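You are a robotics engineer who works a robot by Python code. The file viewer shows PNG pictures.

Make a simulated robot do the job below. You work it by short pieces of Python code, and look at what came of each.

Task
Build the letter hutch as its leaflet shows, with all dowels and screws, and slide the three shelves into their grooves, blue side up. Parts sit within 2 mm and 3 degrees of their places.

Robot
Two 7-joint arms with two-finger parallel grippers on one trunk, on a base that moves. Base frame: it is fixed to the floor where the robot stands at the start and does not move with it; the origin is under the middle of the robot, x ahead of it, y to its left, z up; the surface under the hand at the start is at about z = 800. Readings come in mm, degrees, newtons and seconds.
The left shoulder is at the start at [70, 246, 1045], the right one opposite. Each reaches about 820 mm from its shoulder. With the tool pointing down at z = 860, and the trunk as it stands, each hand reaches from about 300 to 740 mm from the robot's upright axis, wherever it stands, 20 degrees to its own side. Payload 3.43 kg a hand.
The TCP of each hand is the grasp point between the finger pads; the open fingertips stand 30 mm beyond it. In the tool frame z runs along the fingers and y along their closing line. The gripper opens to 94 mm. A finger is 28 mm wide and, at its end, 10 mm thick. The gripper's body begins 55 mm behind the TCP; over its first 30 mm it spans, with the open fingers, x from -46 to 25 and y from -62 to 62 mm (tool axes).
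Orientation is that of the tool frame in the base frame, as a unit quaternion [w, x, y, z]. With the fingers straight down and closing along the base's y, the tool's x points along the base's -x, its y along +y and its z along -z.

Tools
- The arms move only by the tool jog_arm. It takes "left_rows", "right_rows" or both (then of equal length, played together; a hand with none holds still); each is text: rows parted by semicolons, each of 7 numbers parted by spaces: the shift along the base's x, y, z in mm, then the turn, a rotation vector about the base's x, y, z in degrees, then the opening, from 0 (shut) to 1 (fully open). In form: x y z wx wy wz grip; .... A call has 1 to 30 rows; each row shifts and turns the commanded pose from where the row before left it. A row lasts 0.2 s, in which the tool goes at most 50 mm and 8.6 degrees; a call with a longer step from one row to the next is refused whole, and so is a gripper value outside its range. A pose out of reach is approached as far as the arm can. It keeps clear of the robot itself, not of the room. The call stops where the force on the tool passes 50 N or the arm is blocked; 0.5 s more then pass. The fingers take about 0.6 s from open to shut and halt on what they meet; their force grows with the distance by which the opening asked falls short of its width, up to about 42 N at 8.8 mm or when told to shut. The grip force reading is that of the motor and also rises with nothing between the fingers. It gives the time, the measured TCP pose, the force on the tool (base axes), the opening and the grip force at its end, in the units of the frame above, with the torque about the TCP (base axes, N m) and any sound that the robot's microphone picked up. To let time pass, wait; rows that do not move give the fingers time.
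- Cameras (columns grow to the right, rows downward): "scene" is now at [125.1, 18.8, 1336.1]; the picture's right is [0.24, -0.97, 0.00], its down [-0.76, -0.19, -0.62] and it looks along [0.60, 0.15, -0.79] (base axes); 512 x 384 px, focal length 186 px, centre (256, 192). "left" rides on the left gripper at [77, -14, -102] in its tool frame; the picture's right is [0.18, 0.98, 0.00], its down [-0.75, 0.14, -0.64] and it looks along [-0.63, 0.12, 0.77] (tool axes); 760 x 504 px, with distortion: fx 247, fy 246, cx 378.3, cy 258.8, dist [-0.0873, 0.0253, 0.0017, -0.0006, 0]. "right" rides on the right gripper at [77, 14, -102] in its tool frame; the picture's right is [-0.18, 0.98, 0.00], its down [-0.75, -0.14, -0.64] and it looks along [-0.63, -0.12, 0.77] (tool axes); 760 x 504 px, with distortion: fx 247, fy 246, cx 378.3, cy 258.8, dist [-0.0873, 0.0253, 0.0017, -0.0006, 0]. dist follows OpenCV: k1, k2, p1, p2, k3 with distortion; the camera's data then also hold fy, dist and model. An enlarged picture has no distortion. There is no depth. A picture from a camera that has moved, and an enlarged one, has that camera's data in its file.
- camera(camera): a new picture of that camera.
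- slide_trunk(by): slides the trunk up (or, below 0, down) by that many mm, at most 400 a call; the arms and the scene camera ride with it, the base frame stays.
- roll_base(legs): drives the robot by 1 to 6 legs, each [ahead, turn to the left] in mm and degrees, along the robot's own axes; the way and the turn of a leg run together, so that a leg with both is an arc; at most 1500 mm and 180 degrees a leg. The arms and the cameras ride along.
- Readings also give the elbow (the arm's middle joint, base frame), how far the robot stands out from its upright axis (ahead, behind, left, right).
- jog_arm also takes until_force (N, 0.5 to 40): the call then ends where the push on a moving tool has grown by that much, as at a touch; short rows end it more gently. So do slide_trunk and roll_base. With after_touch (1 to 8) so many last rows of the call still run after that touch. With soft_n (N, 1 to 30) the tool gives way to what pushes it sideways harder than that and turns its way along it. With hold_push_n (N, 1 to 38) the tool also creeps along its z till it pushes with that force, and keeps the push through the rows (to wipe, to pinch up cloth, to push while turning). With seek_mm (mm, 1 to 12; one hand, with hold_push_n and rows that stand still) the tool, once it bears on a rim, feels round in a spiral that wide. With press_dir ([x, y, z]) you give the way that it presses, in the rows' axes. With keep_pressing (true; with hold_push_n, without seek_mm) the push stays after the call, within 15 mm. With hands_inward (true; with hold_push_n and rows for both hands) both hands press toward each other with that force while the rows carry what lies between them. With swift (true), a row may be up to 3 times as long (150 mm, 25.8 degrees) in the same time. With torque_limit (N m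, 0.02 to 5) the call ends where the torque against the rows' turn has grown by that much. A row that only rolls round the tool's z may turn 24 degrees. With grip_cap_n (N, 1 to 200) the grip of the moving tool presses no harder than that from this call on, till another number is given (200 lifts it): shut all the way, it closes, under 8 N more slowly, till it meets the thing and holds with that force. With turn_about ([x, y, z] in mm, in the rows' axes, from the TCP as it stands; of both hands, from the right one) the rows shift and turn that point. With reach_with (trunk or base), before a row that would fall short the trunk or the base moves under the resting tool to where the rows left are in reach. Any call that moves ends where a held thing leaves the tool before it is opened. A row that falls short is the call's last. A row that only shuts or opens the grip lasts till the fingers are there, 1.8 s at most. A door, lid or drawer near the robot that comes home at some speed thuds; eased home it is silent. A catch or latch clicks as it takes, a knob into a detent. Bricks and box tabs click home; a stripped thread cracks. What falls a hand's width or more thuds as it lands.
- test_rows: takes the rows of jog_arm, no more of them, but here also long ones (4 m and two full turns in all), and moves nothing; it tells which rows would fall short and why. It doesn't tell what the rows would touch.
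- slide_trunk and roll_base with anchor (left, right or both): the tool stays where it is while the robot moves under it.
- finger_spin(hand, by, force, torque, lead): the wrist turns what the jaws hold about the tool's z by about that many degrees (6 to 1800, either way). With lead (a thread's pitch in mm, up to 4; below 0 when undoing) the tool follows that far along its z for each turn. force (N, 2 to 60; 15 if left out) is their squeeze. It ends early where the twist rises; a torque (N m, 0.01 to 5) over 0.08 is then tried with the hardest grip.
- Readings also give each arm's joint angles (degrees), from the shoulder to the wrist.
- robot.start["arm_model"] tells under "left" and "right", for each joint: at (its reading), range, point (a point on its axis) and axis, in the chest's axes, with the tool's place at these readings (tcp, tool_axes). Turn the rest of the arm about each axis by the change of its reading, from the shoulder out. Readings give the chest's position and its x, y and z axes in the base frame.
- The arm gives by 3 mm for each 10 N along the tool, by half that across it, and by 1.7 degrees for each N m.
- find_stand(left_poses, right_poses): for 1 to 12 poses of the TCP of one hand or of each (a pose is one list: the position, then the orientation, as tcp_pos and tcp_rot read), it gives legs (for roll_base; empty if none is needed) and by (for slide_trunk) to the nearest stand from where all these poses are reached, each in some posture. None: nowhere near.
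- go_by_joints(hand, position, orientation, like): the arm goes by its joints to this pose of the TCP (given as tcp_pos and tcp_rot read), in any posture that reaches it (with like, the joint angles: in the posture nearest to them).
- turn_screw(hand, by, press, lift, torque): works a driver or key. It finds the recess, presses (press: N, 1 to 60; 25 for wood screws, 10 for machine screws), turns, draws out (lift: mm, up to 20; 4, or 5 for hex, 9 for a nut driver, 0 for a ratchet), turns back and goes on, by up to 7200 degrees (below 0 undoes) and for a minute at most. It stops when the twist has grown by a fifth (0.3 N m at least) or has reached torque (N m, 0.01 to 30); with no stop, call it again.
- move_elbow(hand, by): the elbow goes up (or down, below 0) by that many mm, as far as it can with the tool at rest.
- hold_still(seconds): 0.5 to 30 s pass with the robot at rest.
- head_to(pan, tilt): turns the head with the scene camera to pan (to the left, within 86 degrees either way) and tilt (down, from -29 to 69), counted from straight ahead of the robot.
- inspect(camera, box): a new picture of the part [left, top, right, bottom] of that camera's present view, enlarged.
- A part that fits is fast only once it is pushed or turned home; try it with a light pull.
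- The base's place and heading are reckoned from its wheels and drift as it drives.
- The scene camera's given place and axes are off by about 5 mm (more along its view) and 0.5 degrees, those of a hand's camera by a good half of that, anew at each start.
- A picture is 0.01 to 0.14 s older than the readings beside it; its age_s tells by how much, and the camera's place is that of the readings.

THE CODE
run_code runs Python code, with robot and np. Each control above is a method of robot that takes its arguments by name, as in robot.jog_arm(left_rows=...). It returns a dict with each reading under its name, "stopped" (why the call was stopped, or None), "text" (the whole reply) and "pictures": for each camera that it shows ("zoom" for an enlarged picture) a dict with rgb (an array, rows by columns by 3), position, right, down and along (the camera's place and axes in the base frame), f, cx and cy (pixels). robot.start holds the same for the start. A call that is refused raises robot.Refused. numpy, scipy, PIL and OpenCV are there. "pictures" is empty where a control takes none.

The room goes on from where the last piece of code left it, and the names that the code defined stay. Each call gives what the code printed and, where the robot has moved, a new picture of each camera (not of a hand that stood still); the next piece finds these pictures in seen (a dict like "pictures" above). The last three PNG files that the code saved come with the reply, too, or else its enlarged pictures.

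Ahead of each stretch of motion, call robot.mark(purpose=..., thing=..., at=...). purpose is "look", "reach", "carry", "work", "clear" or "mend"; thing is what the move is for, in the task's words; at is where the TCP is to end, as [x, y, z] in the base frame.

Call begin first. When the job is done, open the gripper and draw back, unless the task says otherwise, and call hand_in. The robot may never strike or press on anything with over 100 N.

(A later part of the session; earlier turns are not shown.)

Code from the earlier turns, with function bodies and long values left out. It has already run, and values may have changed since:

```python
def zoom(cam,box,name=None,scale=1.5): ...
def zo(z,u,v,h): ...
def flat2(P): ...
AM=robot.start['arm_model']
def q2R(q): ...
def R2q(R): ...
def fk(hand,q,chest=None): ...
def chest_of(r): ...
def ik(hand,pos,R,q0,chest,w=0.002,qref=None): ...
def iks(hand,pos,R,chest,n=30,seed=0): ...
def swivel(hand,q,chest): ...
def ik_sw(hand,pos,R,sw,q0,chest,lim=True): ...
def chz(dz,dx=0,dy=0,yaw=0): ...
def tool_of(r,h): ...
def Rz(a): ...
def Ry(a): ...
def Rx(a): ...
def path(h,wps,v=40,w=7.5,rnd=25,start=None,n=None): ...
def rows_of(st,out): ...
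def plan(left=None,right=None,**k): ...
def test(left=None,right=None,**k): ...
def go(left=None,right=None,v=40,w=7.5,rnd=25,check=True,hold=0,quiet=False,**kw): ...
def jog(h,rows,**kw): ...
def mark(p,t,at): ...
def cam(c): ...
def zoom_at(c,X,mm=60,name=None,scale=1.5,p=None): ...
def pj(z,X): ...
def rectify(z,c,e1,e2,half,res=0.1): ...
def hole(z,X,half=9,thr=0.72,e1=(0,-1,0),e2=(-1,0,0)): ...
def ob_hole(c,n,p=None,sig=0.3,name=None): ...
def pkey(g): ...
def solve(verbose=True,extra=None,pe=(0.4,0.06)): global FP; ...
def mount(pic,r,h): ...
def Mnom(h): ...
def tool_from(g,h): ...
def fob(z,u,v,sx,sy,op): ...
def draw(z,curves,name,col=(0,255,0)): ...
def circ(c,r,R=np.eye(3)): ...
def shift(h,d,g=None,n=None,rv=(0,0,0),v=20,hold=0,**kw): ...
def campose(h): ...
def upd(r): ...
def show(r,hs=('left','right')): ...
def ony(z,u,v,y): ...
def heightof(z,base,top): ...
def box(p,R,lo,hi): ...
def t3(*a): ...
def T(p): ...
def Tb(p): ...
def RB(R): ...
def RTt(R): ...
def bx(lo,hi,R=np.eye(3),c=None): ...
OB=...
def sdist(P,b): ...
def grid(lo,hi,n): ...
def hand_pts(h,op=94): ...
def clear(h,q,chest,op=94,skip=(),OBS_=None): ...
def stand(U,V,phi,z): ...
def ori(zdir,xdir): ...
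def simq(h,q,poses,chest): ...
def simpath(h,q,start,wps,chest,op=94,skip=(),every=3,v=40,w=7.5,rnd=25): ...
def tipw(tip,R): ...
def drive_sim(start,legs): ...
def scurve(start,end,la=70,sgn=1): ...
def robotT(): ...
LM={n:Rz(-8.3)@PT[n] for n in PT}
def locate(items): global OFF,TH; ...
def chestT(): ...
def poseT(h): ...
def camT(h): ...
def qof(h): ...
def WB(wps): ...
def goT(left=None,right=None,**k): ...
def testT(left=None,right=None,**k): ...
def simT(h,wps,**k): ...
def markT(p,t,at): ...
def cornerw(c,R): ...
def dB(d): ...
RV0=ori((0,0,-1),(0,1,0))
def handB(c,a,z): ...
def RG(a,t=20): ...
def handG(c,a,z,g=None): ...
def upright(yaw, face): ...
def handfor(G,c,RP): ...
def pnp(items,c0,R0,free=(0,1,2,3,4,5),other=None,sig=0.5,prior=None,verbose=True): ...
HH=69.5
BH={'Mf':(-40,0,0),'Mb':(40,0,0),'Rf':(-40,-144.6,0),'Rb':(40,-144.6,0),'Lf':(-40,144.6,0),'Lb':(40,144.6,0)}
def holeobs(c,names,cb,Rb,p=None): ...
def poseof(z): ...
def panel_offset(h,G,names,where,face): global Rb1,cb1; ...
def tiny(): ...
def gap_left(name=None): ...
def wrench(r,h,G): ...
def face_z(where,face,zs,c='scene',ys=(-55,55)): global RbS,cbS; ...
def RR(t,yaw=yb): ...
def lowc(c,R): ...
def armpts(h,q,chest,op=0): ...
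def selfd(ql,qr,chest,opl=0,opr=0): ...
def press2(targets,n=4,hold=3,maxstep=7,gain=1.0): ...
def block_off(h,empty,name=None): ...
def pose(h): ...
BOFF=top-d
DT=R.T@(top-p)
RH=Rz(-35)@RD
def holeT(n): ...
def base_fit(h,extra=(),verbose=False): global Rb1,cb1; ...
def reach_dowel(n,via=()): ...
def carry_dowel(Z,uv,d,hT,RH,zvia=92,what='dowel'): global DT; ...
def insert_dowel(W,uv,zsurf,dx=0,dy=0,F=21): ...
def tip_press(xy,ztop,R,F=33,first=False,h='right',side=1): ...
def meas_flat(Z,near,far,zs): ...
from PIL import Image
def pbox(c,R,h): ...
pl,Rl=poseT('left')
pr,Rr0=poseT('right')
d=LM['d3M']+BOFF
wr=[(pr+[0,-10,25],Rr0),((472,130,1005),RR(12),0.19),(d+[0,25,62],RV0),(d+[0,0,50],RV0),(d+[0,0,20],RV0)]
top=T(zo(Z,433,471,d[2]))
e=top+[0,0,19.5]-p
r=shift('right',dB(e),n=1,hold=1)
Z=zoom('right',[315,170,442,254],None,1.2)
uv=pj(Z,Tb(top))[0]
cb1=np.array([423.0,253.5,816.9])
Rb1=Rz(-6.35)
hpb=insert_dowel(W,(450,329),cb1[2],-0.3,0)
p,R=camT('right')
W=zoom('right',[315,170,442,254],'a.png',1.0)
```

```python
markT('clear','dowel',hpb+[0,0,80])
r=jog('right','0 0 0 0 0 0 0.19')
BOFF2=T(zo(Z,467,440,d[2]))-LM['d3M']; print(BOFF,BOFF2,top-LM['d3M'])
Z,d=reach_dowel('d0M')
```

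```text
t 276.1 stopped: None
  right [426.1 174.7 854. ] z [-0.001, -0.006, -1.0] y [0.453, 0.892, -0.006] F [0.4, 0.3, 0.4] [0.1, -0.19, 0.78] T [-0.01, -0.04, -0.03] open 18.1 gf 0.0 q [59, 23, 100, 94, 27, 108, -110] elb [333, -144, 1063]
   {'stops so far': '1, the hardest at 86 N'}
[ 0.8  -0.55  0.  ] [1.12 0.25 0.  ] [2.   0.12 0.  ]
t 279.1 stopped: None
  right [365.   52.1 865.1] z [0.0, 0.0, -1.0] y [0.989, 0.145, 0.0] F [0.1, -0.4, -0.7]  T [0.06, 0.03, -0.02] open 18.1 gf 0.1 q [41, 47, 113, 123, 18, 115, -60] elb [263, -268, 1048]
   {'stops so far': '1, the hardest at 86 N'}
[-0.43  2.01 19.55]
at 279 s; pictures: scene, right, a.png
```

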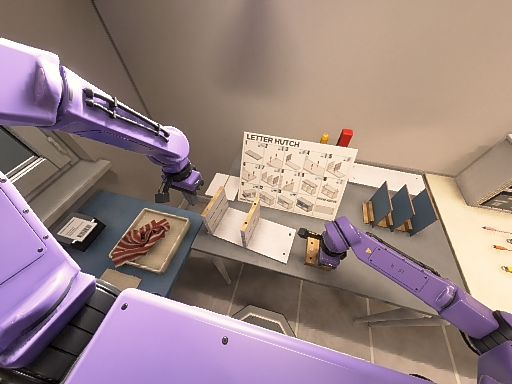

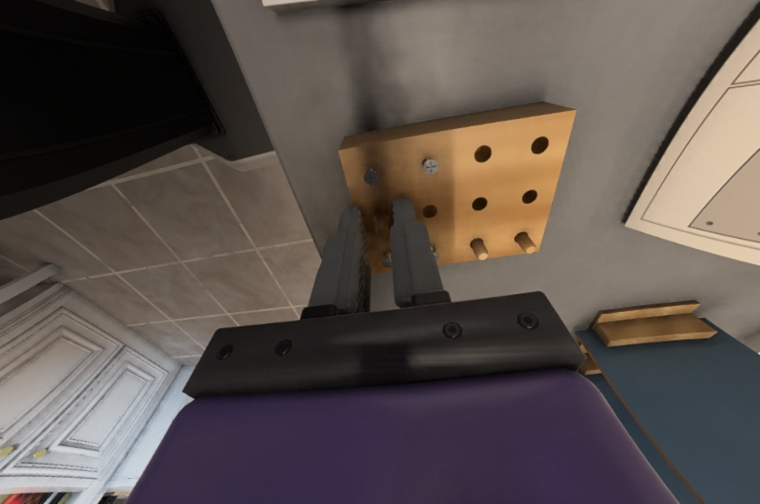

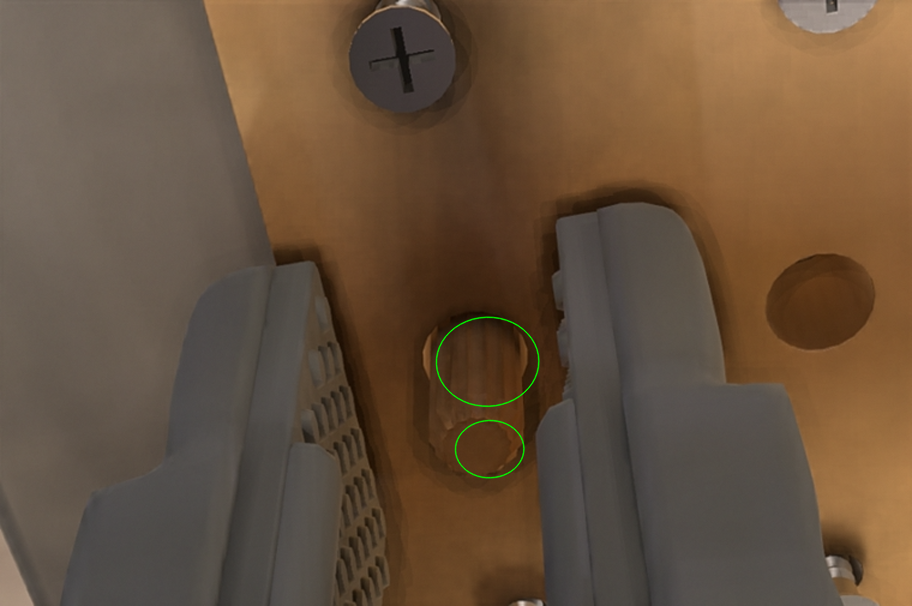

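```python
W=carry_dowel(Z,(478,446),d,holeT('Rf'),RH,zvia=80)
```

```text
in hand [ 0.09  1.13 19.55]
t 279.6 stopped: None
  right [365.1  52.1 865.1] z [0.0, 0.0, -1.0] y [0.989, 0.145, 0.0] F [-1.0, -0.6, 0.4] [-0.1, -0.27, 0.33] T [-0.02, 0.02, 0.0] open 6.1 gf 41.9 q [41, 47, 113, 123, 18, 115, -60] elb [263, -268, 1048]
   {'stops so far': '1, the hardest at 86 N'}
t 282.5 stopped: None
  right [345.1 171.8 884.2] z [0.003, 0.003, -1.0] y [0.455, 0.89, 0.004] F [-0.6, 0.6, 0.2]  T [0.03, 0.01, 0.02] open 6.1 gf 41.8 q [59, 26, 97, 112, 24, 115, -99] elb [331, -158, 1068]
   {'stops so far': '1, the hardest at 86 N'}
at 283 s; pictures: scene, right, b.png
```

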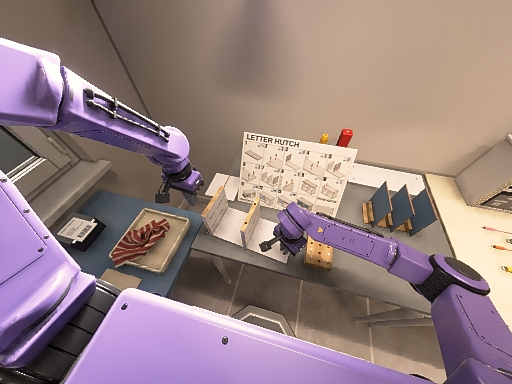

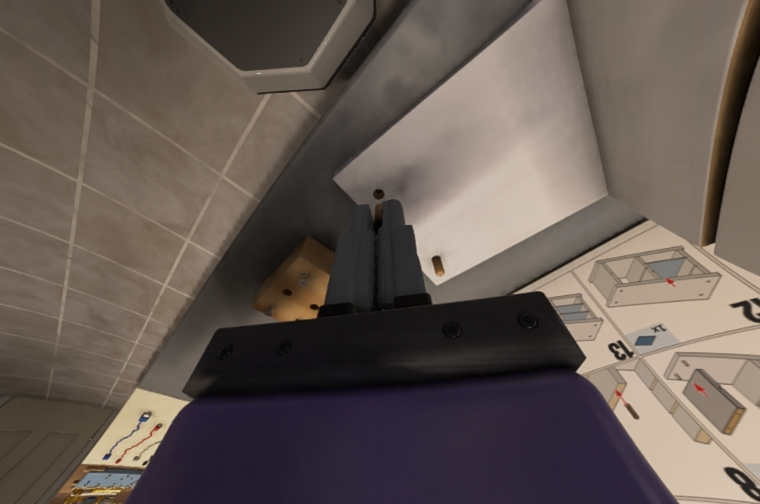

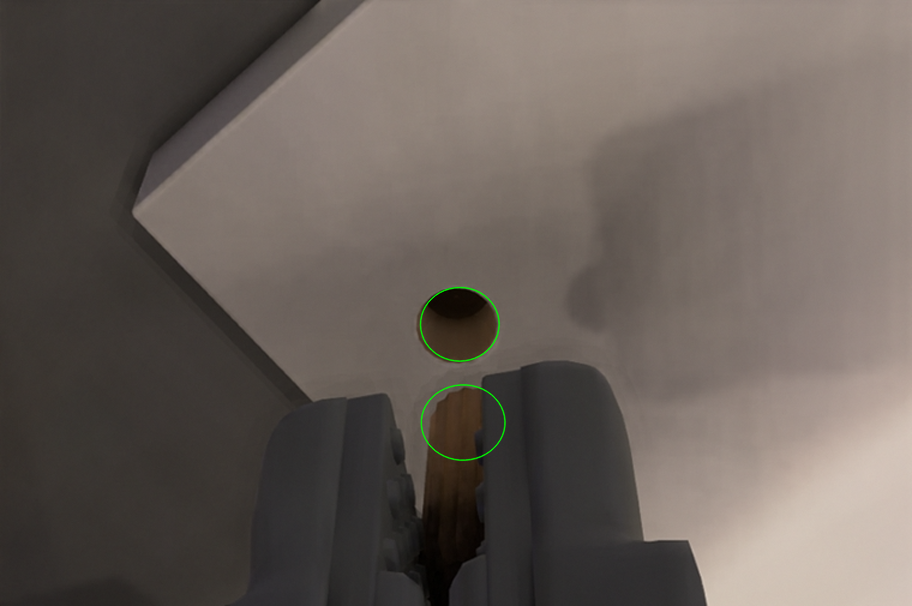

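```python
hpf=insert_dowel(W,(458,325),816.7,-0.4,0.6)
p,R=camT('right'); dep=DT[2]+30-(p[2]-816.7)
if dep>6.5:
    xf=p+R@[DT[0]-0.2,0.3,30]
    jog('right','0 0 0 0 0 0 0.19')
    tip_press(xf,816.7+30-dep,RH,first=True)
    tip_press(xf+Rb1@[80,0,0],837.6,RH)
    p,R=poseT('right'); markT('clear','dowel',p+[0,0,40])
V4=zoom_at('scene',Tb(cb1+Rb1@[0,-144,0]),90,'b.png',1.5)
```

```text
offset [ -1.35  -0.14 -18.65]
t 283.3 stopped: None
  right [345.2 171.8 867.8] z [0.002, 0.001, -1.0] y [0.455, 0.89, 0.002] F [0.1, 0.8, -0.2]  T [0.01, 0.01, 0.03] open 6.1 gf 41.9 q [56, 26, 98, 110, 22, 114, -99] elb [324, -166, 1056]
   {'stops so far': '1, the hardest at 86 N'}
t 287.2 stopped: stopped in row 17 (right hand): the force on the tool changed by as much as was asked; the commanded pose now lies on the row's line, as far along as the tool got
  right [344.2 172.1 852.3] z [0.002, 0.001, -1.0] y [0.455, 0.89, 0.002] F [-1.7, -0.5, 2.2]  T [-0.04, 0.06, -0.04] open 6.1 gf 42.6 q [55, 26, 96, 109, 21, 111, -99] elb [320, -163, 1053]
   {'stops so far': '1, the hardest at 86 N'}
depth 14.647987540959946 [-1.99  0.18 34.9 ]
t 287.9 stopped: None
  right [344.9 173.  851.1] z [0.0, 0.0, -1.0] y [0.455, 0.89, 0.0] F [0.1, 0.6, -0.7] [-0.44, -0.85, 1.64] T [0.01, 0.01, 0.02] open 18.4 gf 0.0 q [55, 26, 96, 109, 21, 111, -99] elb [321, -162, 1051]
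   {'stops so far': '1, the hardest at 86 N'}
err [0.32 0.25] stopped in row 12 (right hand): the force on the tool changed by as much as was asked; the commanded pose now lies on the row's line, as far along as the tool got 0.0 top 835.1076245793698
err [2.25 1.12] stopped in row 15 (right hand): the force on the tool changed by as much as was asked; the commanded pose now lies on the row's line, as far along as the tool got 0.0 top 835.9073224372657
at 297 s; pictures: scene, right, b.png
```

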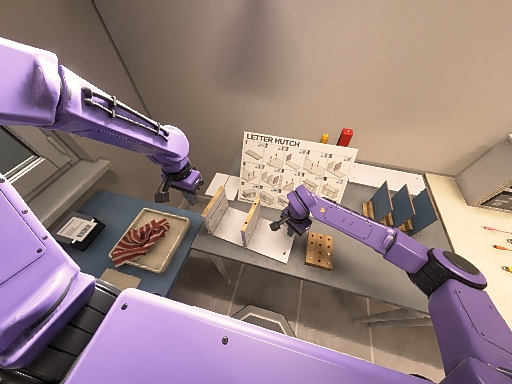

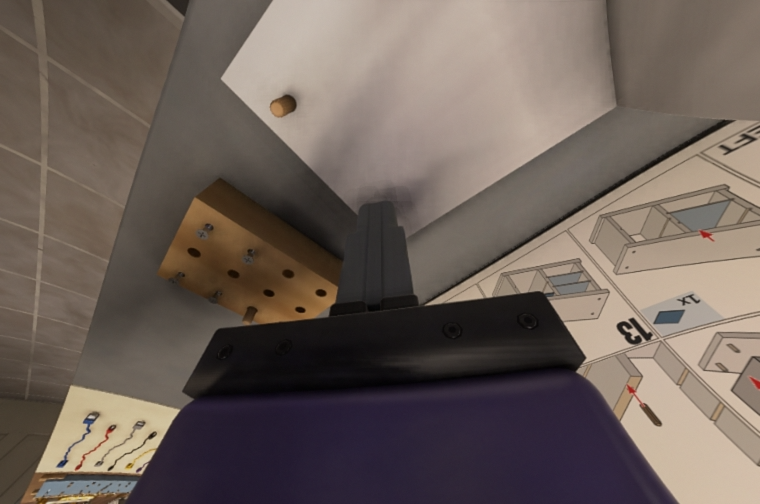

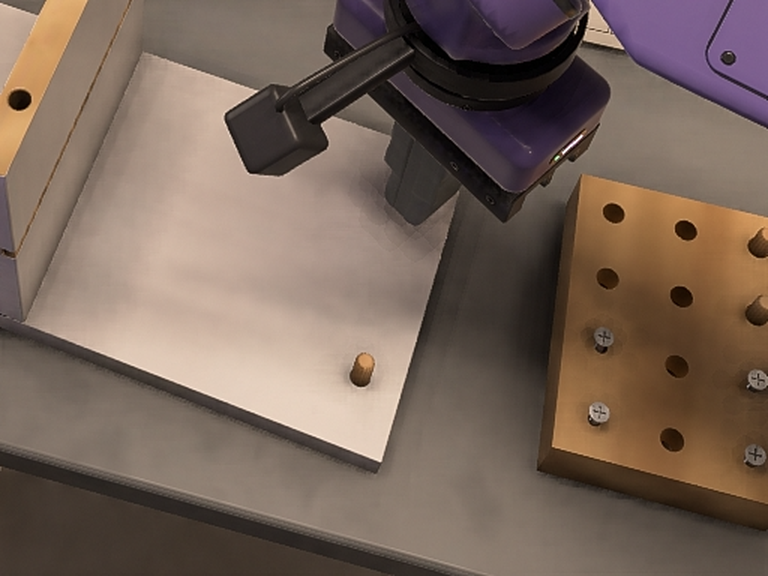

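```python
USED={'Lf','Lb','Mf','Mb','Rb','Rf'}
print(AM['left']['range'],AM['right']['range'])
print(OB['A'],OB['blue'],OB['tray'],OB['leaflet'],OB['foot'])
ZA=zoom_at('scene',Tb([615,440,816]),130,'a.png',1.6)
```

```text
[[-66.0, 170.0], [-23.0, 147.0], [-147.0, 147.0], [2.0, 144.0], [-164.0, 164.0], [-164.0, 164.0], [-172.0, 172.0]] [[-66.0, 170.0], [-23.0, 147.0], [-147.0, 147.0], [2.0, 144.0], [-164.0, 164.0], [-164.0, 164.0], [-172.0, 172.0]]
(array([616., 442., 810.]), array([71., 71.,  8.]), array([[1., 0., 0.],
       [0., 1., 0.],
       [0., 0., 1.]])) (array([-66., 790., 734.]), array([534., 310.,  34.]), array([[1., 0., 0.],
       [0., 1., 0.],
       [0., 0., 1.]])) (array([240. , 642.5, 780. ]), array([180. , 137.5,  20. ]), array([[1., 0., 0.],
       [0., 1., 0.],
       [0., 0., 1.]])) (array([634. , 149.5, 937. ]), array([  2., 210., 150.]), array([[ 0.87,  0.  ,  0.5 ],
       [ 0.  ,  1.  ,  0.  ],
       [-0.5 ,  0.  ,  0.87]])) (array([655.5, 150. , 804.5]), array([ 97.5, 210. ,   2.5]), array([[1., 0., 0.],
       [0., 1., 0.],
       [0., 0., 1.]]))
at 297 s; pictures: a.png
```

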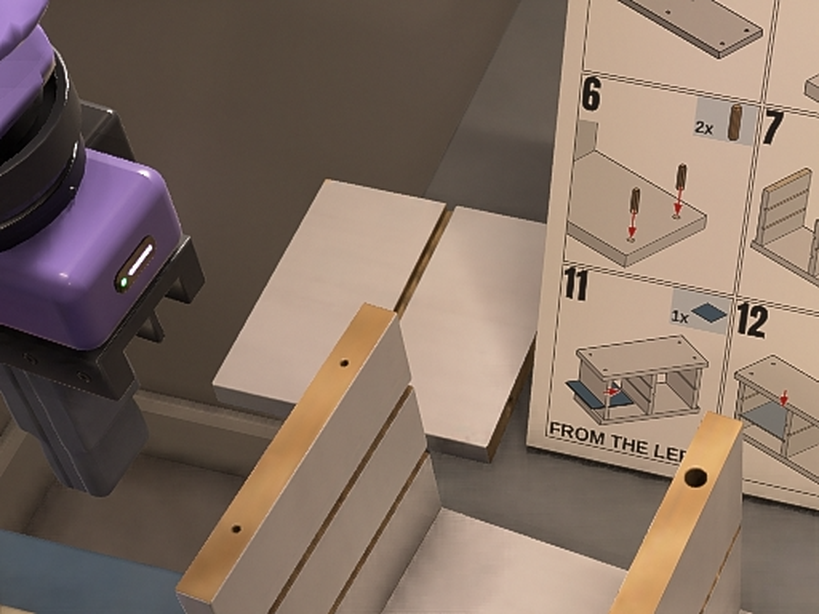

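```python
a=T(zo(ZA,213,383,816.3)); b=T(zo(ZA,325,180,816.3)); c_=T(zo(ZA,488,448,816.3)); print(a,b,c_,T(zo(ZA,425,196,802)))
e=(b-a)/np.linalg.norm(b-a); n=np.array([-e[1],e[0],0]); cA=(a+b)/2-69.5*n; cA[2]=809.1; aA=np.degrees(np.arctan2(n[1],n[0])); print(cA,aA,np.linalg.norm(b-a),(a-c_)@n)
RPA=Rz(aA)
yb=np.degrees(np.arctan2(Rb1[1,0],Rb1[0,0])); tgt=cb1+Rb1@[0,-144.6,HH]
ch=chestT(); print(ch,qof('left'))
def gripA(sk,opt):
    z=Rz(aA+sk)@np.array([-1.,0,0]); x=np.cross([0,0,opt],z); R=ori(z,x)
    tip=cA+n*(69.5-33); p=tip-30*z
    return p,R,(R.T@(cA-p),R.T@RPA)
rng=np.random.default_rng(0)
for zc in(1205,1100,1000,950):
  for sk in(0,20):
    for opt in(1,-1):
        p,R,G=gripA(sk,opt); c=(np.r_[ch[0][:2],zc],ch[1]); sols=[]
        for k in range(14):
            lo,hi=np.array(AM['left']['range']).T
            q,er=ik('left',p,R,lo+(hi-lo)*rng.random(7),c,w=0.0)
            if er<1:
                m=np.minimum(q-lo,hi-q).min(); sols.append((round(m),q.round().astype(int).tolist(),clear('left',q,c,40,skip=('A',))[0]))
        print(zc,sk,opt,sorted(sols)[::-1][:3])
tiny()
```

```text
[546.64 513.02 816.3 ] [684.63 513.04 816.3 ] [544.76 373.17 816.3 ] [699.45 464.85 802.  ]
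[615.64 443.53 809.1 ] 90.00623785068049 137.99230401485016 139.8570763137867
(array([  -6.18,  123.9 , 1202.9 ]), array([[ 1.  , -0.02,  0.  ],
       [ 0.02,  1.  ,  0.  ],
       [ 0.  ,  0.  ,  1.  ]])) [165.4   6.   -7.2 127.3   5.1 -43.5   0.5]
1205 0 1 []
1205 0 -1 []
1205 20 1 []
1205 20 -1 []
1100 0 1 []
1100 0 -1 []
1100 20 1 []
1100 20 -1 []
1000 0 1 []
1000 0 -1 []
1000 20 1 [(12, [54, 13, -126, 40, -63, -152, -120], (-23, 'fore', 'tray')), (11, [51, 47, 136, 40, 120, 104, -43], (-15, 'fore', 'tray')), (9, [68, 52, 91, 40, 155, 101, -52], (1, 'fore', 'tray'))]
1000 20 -1 [(26, [92, 24, -23, 40, -128, 138, 90], (25, 'fore', 'blue')), (24, [55, 49, 123, 40, 15, -102, 18], (-11, 'fore', 'tray')), (21, [61, 51, 108, 40, 143, 101, 132], (-5, 'fore', 'tray'))]
950 0 1 []
950 0 -1 []
950 20 1 [(29, [103, 25, -20, 49, -135, 135, -88], (25, 'fore', 'blue')), (15, [99, 18, -35, 49, -128, 149, -97], (22, 'upper', 'B')), (4, [49, 50, 143, 49, 118, 100, -33], (-32, 'fore', 'tray'))]
950 20 -1 [(47, [105, 39, 8, 49, 104, -115, 3], (23, 'fore', 'blue')), (20, [105, 33, -5, 49, -144, 123, 100], (24, 'fore', 'blue')), (17, [55, 54, 130, 49, 9, -98, 24], (-26, 'fore', 'tray'))]
at 297 s; pictures: t.png
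```

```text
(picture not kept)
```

```python
def gripA(sk,opt,du=5):
    z=Rz(aA+sk)@np.array([-1.,0,0]); x=np.cross([0,0,opt],z); R=ori(z,x)
    tip=cA+n*(69.5-33)+[du,0,0]; p=tip-30*z
    return p,R,(R.T@(cA-p),R.T@RPA)
pA,RA,GA=gripA(20,-1); print(pA,GA)
DZ=230; up=np.array([0,0,DZ]); zg=RA[:,2]
pl,Rl=poseT('left')
wl=[((450,520,1045),Rz(10)@ori((0,-1,-1),(-1,0,0)),0.3),(pA-zg*55+up,RA,0.45)]
q,st=simT('left',wl,op=42,rnd=25,every=3); print(testT(left=wl))
ch=chestT(); chl=(ch[0]-up,ch[1])
print('low',clear('left',q,chl,42))
q2,st2=simpath('left',q,(st[0]-up,st[1],st[2]),[(pA,RA)],chl,op=42,skip=('A',),every=2)
print(fk('left',q2,chl)[2].round())
RU=upright(yb,1); pF,RF=handfor(GA,tgt,RU); print(pF,RF)
wc=[(pA+up+[-30,0,30],RA),((480,400,1130),Rz(-30)@Rx(60)@RA),((430,250,1135),Rz(-100)@Rx(90)@RA),(pF+[0,-25,180],RF),(pF+[0,-25,45],RF)]
wc2=[(pA+up+[-30,0,30],RA),((480,400,1130),Rz(30)@Rx(60)@RA),((430,250,1135),Rz(100)@Rx(90)@RA),(pF+[0,-25,180],RF),(pF+[0,-25,45],RF)]
for w_ in(wc,wc2):
    q3,st3=simpath('left',q2,(pA+up,RA,0),w_,ch,op=19,skip=('A',),every=3)
tiny()
```

```text
[610.38 508.22 809.1 ] (array([17.18,  0.  , 62.59]), array([[-0.34,  0.94,  0.  ],
       [ 0.  ,  0.  , -1.  ],
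       [-0.94, -0.34,  0.  ]]))
0 [ 389.  434. 1037.] [165   9  -9 126   6 -44  -1] e0.0 sw6 [(74, 'fing', 'B'), (137, 'body', 'B'), (151, 'fing', 'D')]
3 [ 419.  476. 1041.] [163  31 -15 113  13 -57  -6] e0.0 sw23 [(98, 'fing', 'B'), (160, 'body', 'B'), (191, 'cam', 'B')]
6 [ 451.  518. 1045.] [158  49 -14  96  25 -74  -5] e0.0 sw36 [(135, 'fing', 'B'), (195, 'body', 'B'), (215, 'fing', 'A')]
9 [ 517.  539. 1042.] [131  58   9  73  46 -90  -4] e0.0 sw42 [(154, 'fing', 'B'), (193, 'fing', 'A'), (211, 'body', 'B')]
12 [ 584.  558. 1039.] [  92   50   36   39   79 -116   10] e0.0 sw39 [(174, 'fing', 'B'), (185, 'body', 'A'), (189, 'fing', 'A')]
13 [ 592.  560. 1039.] [  87   48   40   32   84 -120   14] e0.0 sw40 [(178, 'fing', 'B'), (183, 'body', 'A'), (189, 'fing', 'A')]
worst ((74, 'fing', 'B'), 0)
every row is in reach
low [(4, 'fore', 'tray'), (11, 'fore', 'blue'), (20, 'wrist', 'blue')]
0 [596. 548. 809.] [  89   48   39   35   82 -116   11] e0.0 sw40 [(8, 'fore', 'tray'), (14, 'fore', 'blue'), (23, 'wrist', 'blue')]
2 [610. 508. 809.] [  93   46   36   43   79 -107    4] e0.0 sw40 [(17, 'fore', 'tray'), (22, 'fore', 'blue'), (28, 'fing', 'table')]
worst ((8, 'fore', 'tray'), 0)
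[[ 60. 302. 973.]
 [ 59. 372. 973.]
 [118. 435. 976.]
 [268. 573. 961.]
 [359. 625. 925.]
 [545. 687. 809.]
 [564. 635. 809.]]
[413.03 110.15 950.94] [[ 0.93 -0.11 -0.34]
 [-0.1  -0.99  0.04]
 [-0.34  0.   -0.94]]
0 [ 601.  508. 1048.] [  98   49   34   49   77 -105    2] e0.0 sw41 [(150, 'fing', 'B'), (157, 'fing', 'leaflet'), (168, 'body', 'B')]
3 [ 556.  482. 1084.] [123  54  19  71  57 -92  -9] e0.0 sw45 [(138, 'fing', 'B'), (167, 'fing', 'leaflet'), (168, 'body', 'B')]
6 [ 523.  446. 1104.] [143  49   7  86  40 -81 -15] e0.0 sw42 [(134, 'fing', 'B'), (176, 'body', 'B'), (177, 'fing', 'leaflet')]
9 [ 490.  410. 1124.] [158  37   2  99  27 -72 -18] e0.0 sw35 [(147, 'fing', 'B'), (194, 'body', 'B'), (198, 'fing', 'leaflet')]
12 [ 470.  369. 1131.] [161  33   6 105  19 -70 -27] e0.0 sw34 [(154, 'fing', 'B'), (195, 'body', 'B'), (198, 'fing', 'D')]
15 [ 455.  325. 1133.] [160  31  14 108  13 -69 -38] e0.0 sw34 [(163, 'fing', 'B'), (178, 'fing', 'D'), (199, 'body', 'B')]
18 [ 440.  281. 1134.] [158  28  22 110   7 -67 -49] e0.0 sw34 [(166, 'fing', 'D'), (187, 'fing', 'B'), (216, 'fing', 'prop')]
21 [ 429.  237. 1135.] [155  25  31 110   3 -69 -59] e0.0 sw35 [(166, 'fing', 'D'), (213, 'fing', 'B'), (222, 'body', 'D')]
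24 [ 424.  195. 1134.] [147  20  40 102   5 -78 -70] e0.0 sw37 [(167, 'fing', 'D'), (220, 'body', 'D'), (224, 'cam', 'prop')]
27 [ 420.  153. 1133.] [139  14  48  94   6 -88 -81] e0.0 sw38 [(177, 'fing', 'D'), (208, 'cam', 'leaflet'), (218, 'cam', 'prop')]
30 [ 416.  111. 1132.] [133   5  55  84   7 -99 -91] e0.0 sw40 [(196, 'fing', 'D'), (201, 'cam', 'leaflet'), (220, 'cam', 'prop2')]
33 [ 413.   85. 1084.] [ 126   -1   56   81    1  -98 -100] e0.0 sw42 [(170, 'cam', 'prop2'), (177, 'cam', 'leaflet'), (179, 'fing', 'D')]
36 [413.  85. 996.] [ 118   -3   52   82   -9  -86 -105] e0.0 sw43 [(116, 'cam', 'prop2'), (129, 'body', 'D'), (133, 'cam', 'leaflet')]
worst ((116, 'cam', 'prop2'), 36)
0 [ 601.  508. 1048.] [  98   49   34   49   77 -105    1] e0.0 sw41 [(150, 'fing', 'B'), (157, 'fing', 'leaflet'), (168, 'body', 'B')]
3 [ 556.  482. 1084.] [138  56   7  85  55 -72 -13] e0.0 sw44 [(136, 'fing', 'B'), (160, 'body', 'B'), (171, 'fing', 'leaflet')]
6 [ 522.  446. 1104.] [163  40 -11 109  49 -44 -18] e0.0 sw33 [(133, 'fing', 'B'), (160, 'body', 'B'), (183, 'cam', 'B')]
9 [ 489.  409. 1125.] [170   2 -16 124  71 -39 -22] e0.0 sw-0 [(147, 'fing', 'B'), (178, 'body', 'B'), (206, 'cam', 'B')]
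11 [ 474.  382. 1131.] [170 -23 -16 126  82 -47  -5] e6.3 sw-26 [(151, 'fing', 'B'), (185, 'body', 'B'), (199, 'fing', 'D')]
12 [ 469.  367. 1131.] [170 -23 -12 123  70 -45  12] e17.8 sw-25 [(149, 'fing', 'B'), (188, 'body', 'B'), (189, 'fing', 'D')]
13 [ 464.  352. 1132.] [170 -23  -8 120  56 -45  34] e25.7 sw-25 [(150, 'fing', 'B'), (179, 'fing', 'D'), (194, 'body', 'B')]
14 [ 459.  337. 1132.] [170 -23  -3 116  42 -47  58] e29.4 sw-24 [(156, 'fing', 'B'), (170, 'fing', 'D'), (193, 'fing', 'prop')]
15 [ 454.  323. 1133.] [170  13  21 121 -29 -52 128] e0.1 sw16 [(170, 'fing', 'D'), (172, 'fing', 'B'), (211, 'body', 'D')]
18 [ 439.  278. 1134.] [165  -1  26 111  -7 -71 146] e0.0 sw6 [(164, 'fing', 'D'), (195, 'fing', 'B'), (216, 'fing', 'prop')]
21 [ 428.  232. 1135.] [161 -11  26  99  12 -88 166] e0.0 sw-1 [(166, 'fing', 'D'), (219, 'fing', 'B'), (223, 'body', 'D')]
23 [ 425.  199. 1134.] [162 -23  20  94  32 -93 172] e3.7 sw-15 [(169, 'fing', 'D'), (218, 'cam', 'leaflet'), (224, 'body', 'D')]
24 [ 423.  182. 1133.] [163 -23  19  95  36 -90 172] e21.7 sw-15 [(170, 'fing', 'D'), (219, 'cam', 'leaflet'), (223, 'body', 'D')]
25 [ 421.  166. 1133.] [164 -23  19  97  41 -87 172] e39.1 sw-16 [(170, 'fing', 'D'), (220, 'cam', 'leaflet'), (221, 'body', 'D')]
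26 [ 420.  149. 1133.] [166 -23  18  99  45 -84 172] e55.8 sw-17 [(168, 'fing', 'D'), (217, 'body', 'D'), (221, 'cam', 'leaflet')]
27 [ 418.  132. 1132.] [167 -23  18 101  50 -80 172] e71.6 sw-17 [(167, 'fing', 'D'), (211, 'body', 'D'), (221, 'cam', 'leaflet')]
28 [ 416.  116. 1132.] [168 -23  19 103  56 -76 172] e86.4 sw-18 [(168, 'fing', 'D'), (201, 'body', 'D'), (222, 'cam', 'leaflet')]
29 [ 414.   99. 1131.] [168 -23  19 106  61 -72 172] e100.0 sw-18 [(170, 'fing', 'D'), (192, 'body', 'D'), (221, 'cam', 'leaflet')]
30 [ 413.   87. 1120.] [168 -23  20 109  65 -66 172] e107.6 sw-17 [(167, 'fing', 'D'), (176, 'body', 'D'), (216, 'cam', 'leaflet')]
31 [ 413.   85. 1085.] [163 -23  21 109  63 -62 172] e100.9 sw-14 [(147, 'body', 'D'), (147, 'fing', 'D'), (196, 'cam', 'D')]
32 [ 413.   85. 1045.] [157 -23  21 108  61 -57 172] e93.9 sw-11 [(116, 'body', 'D'), (129, 'fing', 'D'), (162, 'cam', 'D')]
33 [ 413.   85. 1009.] [151 -23  21 107  58 -52 172] e88.5 sw-8 [(90, 'body', 'D'), (118, 'fing', 'D'), (134, 'cam', 'D')]
34 [413.  85. 996.] [148 -23  21 106  58 -50 172] e86.7 sw-7 [(82, 'body', 'D'), (114, 'fing', 'D'), (124, 'cam', 'D')]
worst ((82, 'body', 'D'), 34)
at 297 s; pictures: scene, t.png
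```

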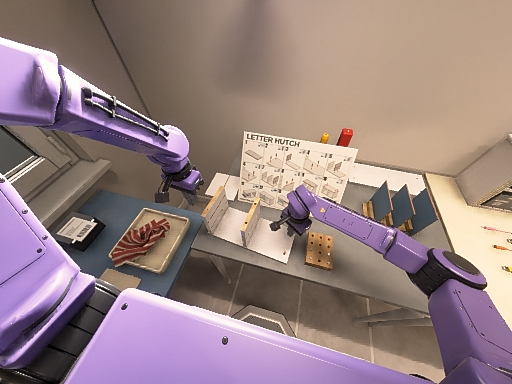

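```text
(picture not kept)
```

```python
DZ=215; up=np.array([0,0,DZ])
pr,Rr0=poseT('right')
markT('reach','right side panel',pA)
wl=[((450,520,1045),Rz(10)@ori((0,-1,-1),(-1,0,0)),0.3),(pA-zg*50+up+[0,0,22],RA,0.45)]
r=goT(left=wl,right=[(pr+[0,-5,45],Rr0),((375,-75,985),RR(28,yb))],v=40,rnd=20,hold=1)
ch=chestT(); print(ch[0]); q=qof('left'); chl=(ch[0]-up,ch[1])
print(clear('left',q,chl,42),fk('left',q,chl)[2].round())
P=cam('left'); Image.fromarray(P['rgb']).resize((1140,756),Image.BICUBIC).save('a.png')
zoom('scene',[20,110,230,290],'b.png',2);
```

```text
t 300.7 stopped: None
  left [ 506.7  641.3 1045.8] z [0.473, -0.881, -0.003] y [-0.002, 0.002, -1.0] F [0.2, -0.4, 0.6]  T [-0.02, 0.04, -0.02] open 41.8 gf 0.0 q [89, 49, 40, 35, 81, -117, 12] elb [172, 618, 1177]
  right [378.5 -14.2 982.4] z [-0.022, 0.473, -0.881] y [1.0, 0.03, -0.009] F [-0.6, -0.4, -0.4]  T [0.02, 0.01, -0.01] open 0.0 gf 31.4 q [44, 82, 126, 133, 76, 76, -59] elb [182, -373, 1171]
   {'stops so far': '1, the hardest at 86 N'}
[  -6.28  123.92 1203.9 ]
[(24, 'fore', 'tray'), (28, 'fing', 'A'), (31, 'fore', 'blue')] [[ 60. 302. 989.]
 [ 59. 371. 989.]
 [115. 438. 988.]
 [261. 580. 962.]
 [346. 644. 933.]
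 [529. 732. 831.]
 [548. 680. 830.]]
at 301 s; pictures: scene, right, left, a.png, b.png
```

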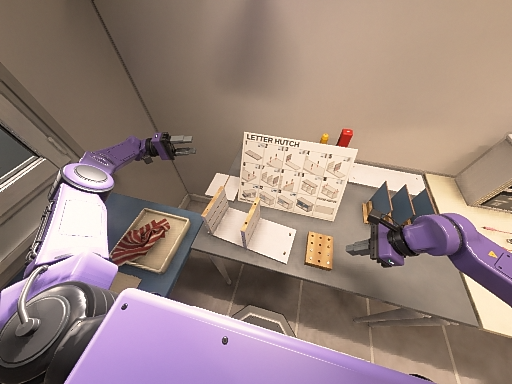

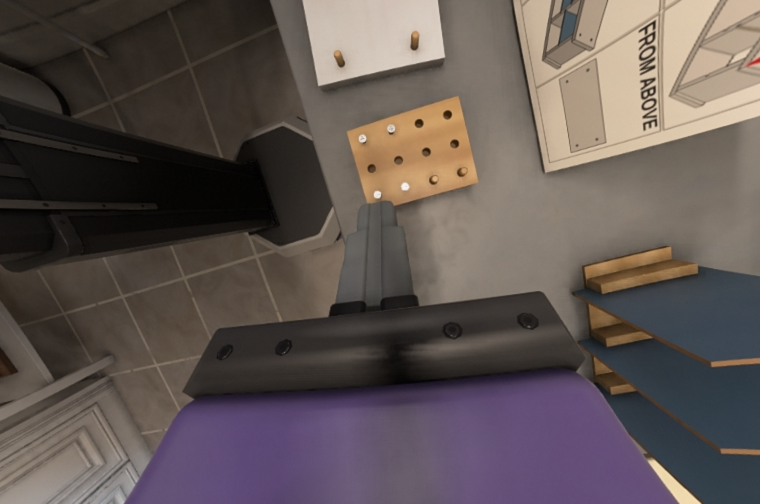

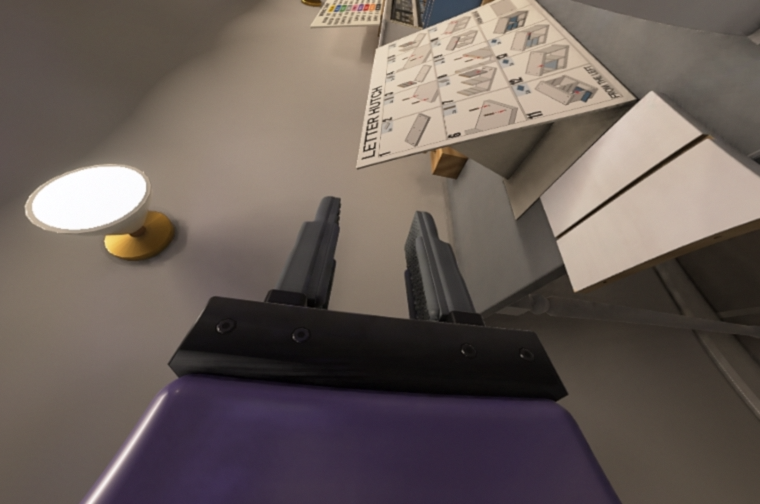

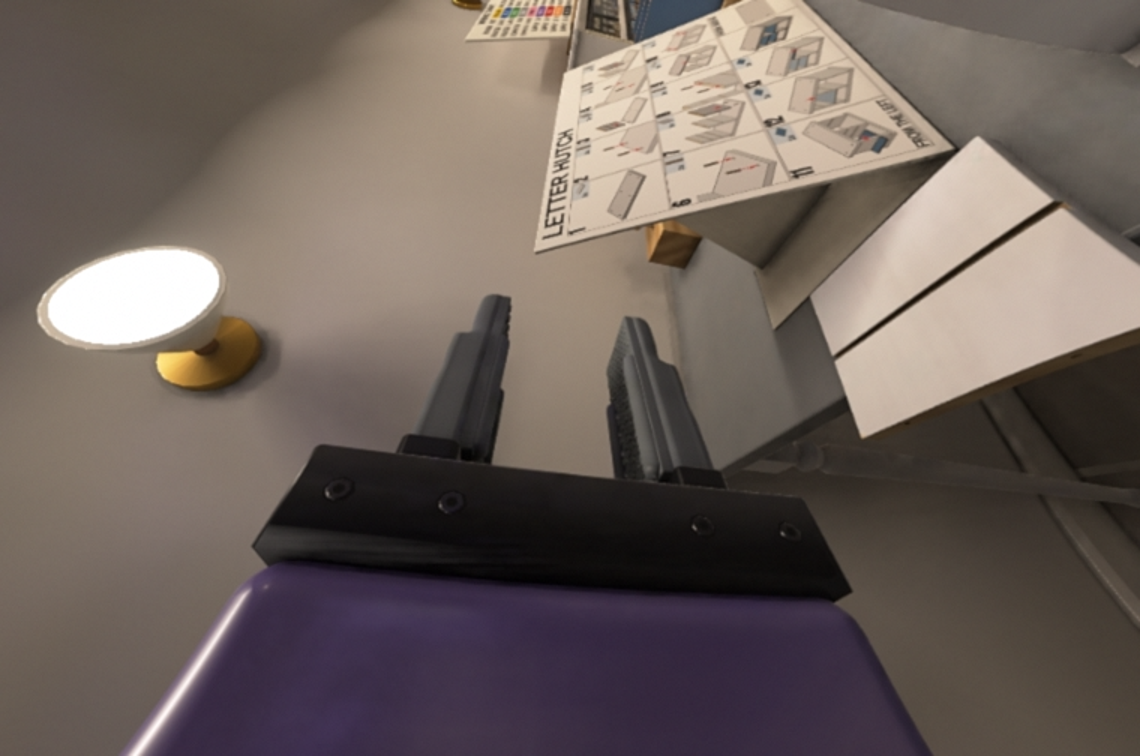

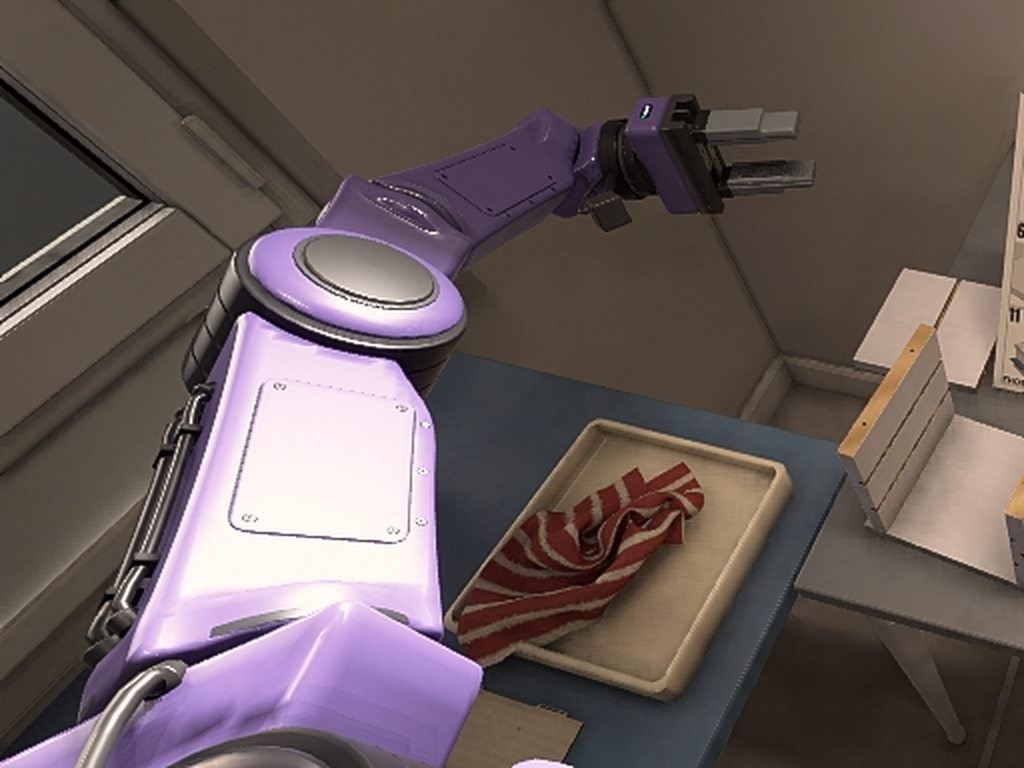

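```python
Zs=zoom('scene',[20,110,230,290],None,2)
print([T(zo(Zs,*uv)).round() for uv in((840,445,765),(455,352,765),(597,422,790),(785,465,790),(695,468,790))])
r=upd(robot.slide_trunk(by=-DZ,anchor='right')); show(r)
ch=chestT(); print(ch[0],clear('left',qof('left'),ch,42))
Z=zoom('left',[250,40,600,290],None,1.5)
draw(Z,list(pbox(cA,RPA,(HH,69.5,7.2))),'a.png')
zoom('scene',[60,110,260,260],'b.png',2);
```

```text
[array([469., 506., 765.]), array([468., 998., 765.]), array([416., 754., 790.]), array([421., 537., 790.]), array([394., 624., 790.])]
t 304.6 stopped: None
  left [506.9 640.3 831.4] z [0.473, -0.881, -0.003] y [-0.002, 0.002, -1.0] F [0.4, 1.0, -0.3]  T [0.03, 0.04, 0.02] open 41.8 gf 0.1 q [88, 49, 42, 35, 80, -116, 12] elb [172, 616, 966]
  right [379.9 -14.6 983.6] z [-0.022, 0.473, -0.881] y [1.0, 0.03, -0.009] F [-0.2, 1.1, 0.5]  T [-0.01, 0.01, -0.01] open 0.0 gf 31.1 q [72, 72, 140, 126, 80, 115, -62] elb [231, -347, 978]
   {'stops so far': '1, the hardest at 86 N'}
[ -6.28 123.92 991.9 ] [(25, 'fore', 'tray'), (28, 'fing', 'A'), (32, 'fore', 'blue')]
at 305 s; pictures: scene, left, a.png, b.png
```

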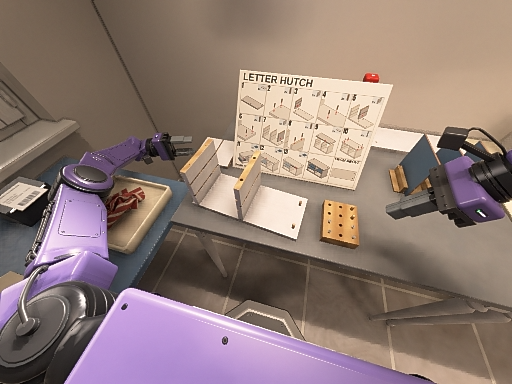

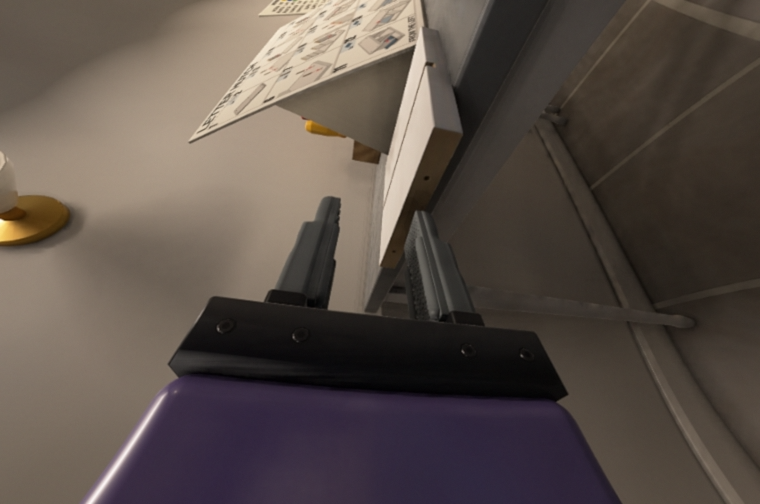

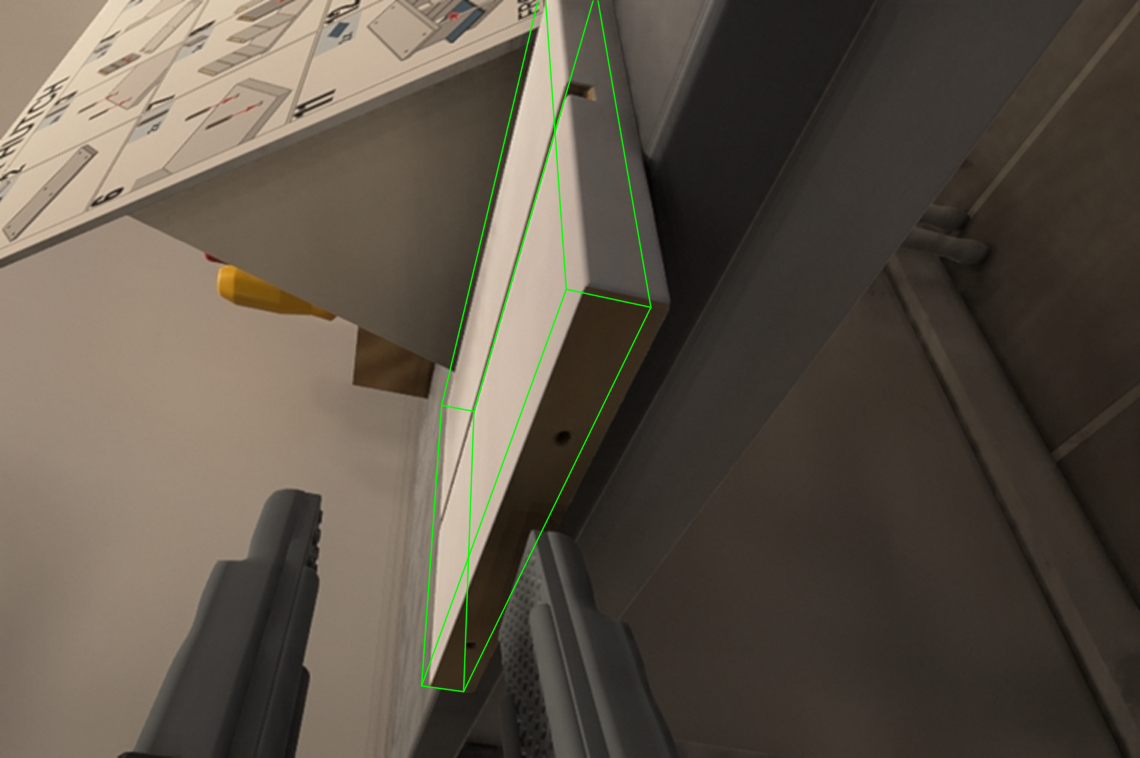

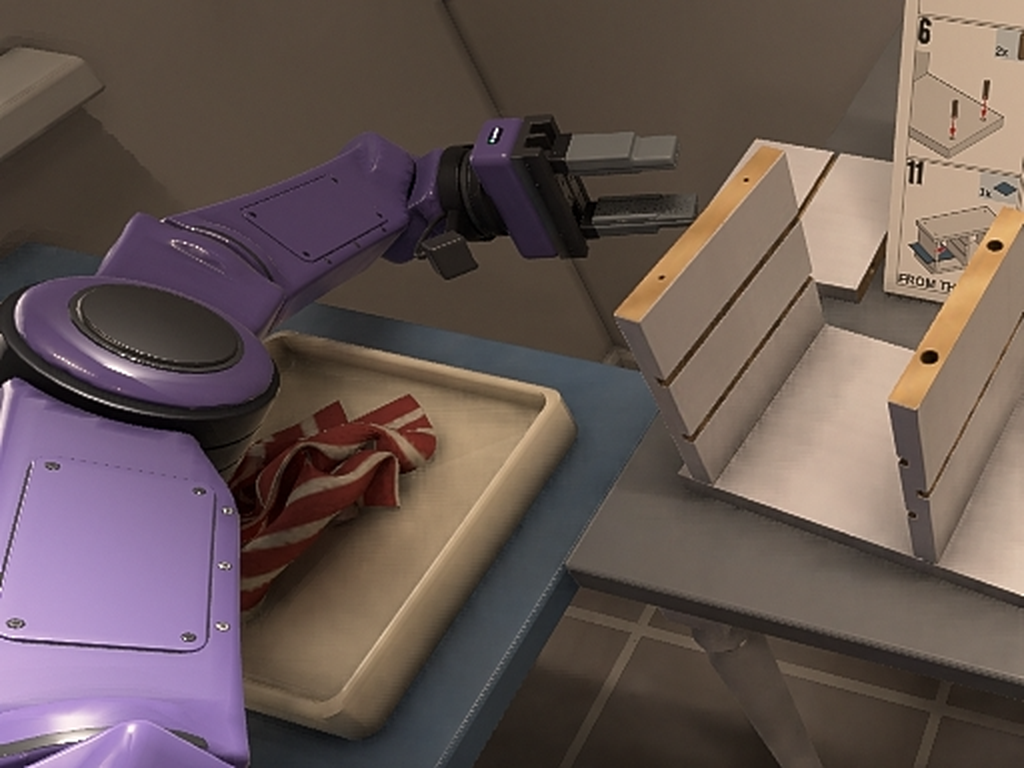

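```python
it=[(Z,586,288,(HH,69.5,7.2)),(Z,670,303,(HH,69.5,-7.2)),(Z,431,684,(HH,-69.5,7.2)),(Z,562,437,(HH,40,0)),(Z,470,645,(HH,-40,0)),(Z,567,89,(0,69.5,7.2))]
cA2,RPA2,_=pnp(it,cA,RPA,free=(0,1,2,3,4,5),prior=(4,4,4,.5,.5,1))
pe=pA+(cA2-cA); pl,Rl=poseT('left'); pc=camT('left')[0]; print(pe,pl,pc)
# table edge where it passes under the panel
print('table edge',T(zo(Z,648,158,802+cA2[2]-cA[2])))
r=goT(left=[(pe-zg*44,RA,0.45),(pe,RA,0.45)],v=18,rnd=5,hold=1)
p,R=camT('left'); print(p-pe)
Z=zoom('left',[250,40,600,290],None,1.5)
draw(Z,list(pbox(cA2,RPA2,(HH,69.5,7.2))),'a.png')
```

```text
pnp [613.76 444.03 806.62] d [-1.88  0.5  -2.48  0.02  0.02 -0.3 ] sd [0.31 0.42 0.29 0.22 0.16 0.15] other [] 
  res [-1.1, -1.1, 0.0, 1.4, -1.2, 1.1, 1.6, 0.1, 0.9, -1.5, -0.2, -0.0]
[608.49 508.72 806.62] [593.62 555.92 830.46] [593.46 556.16 830.22]
table edge [542.6  470.66 799.52]
t 306.2 stopped: None
  left [527.8 596.4 806.1] z [0.472, -0.882, -0.002] y [-0.003, 0.001, -1.0] F [-0.3, 0.4, 0.2]  T [0.02, 0.02, 0.03] open 41.8 gf 0.1 q [89, 46, 40, 41, 78, -107, 3] elb [183, 612, 962]
   {'stops so far': '1, the hardest at 86 N'}
[-0.05 -0.57 -0.17]
at 306 s; pictures: scene, left, a.png
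```

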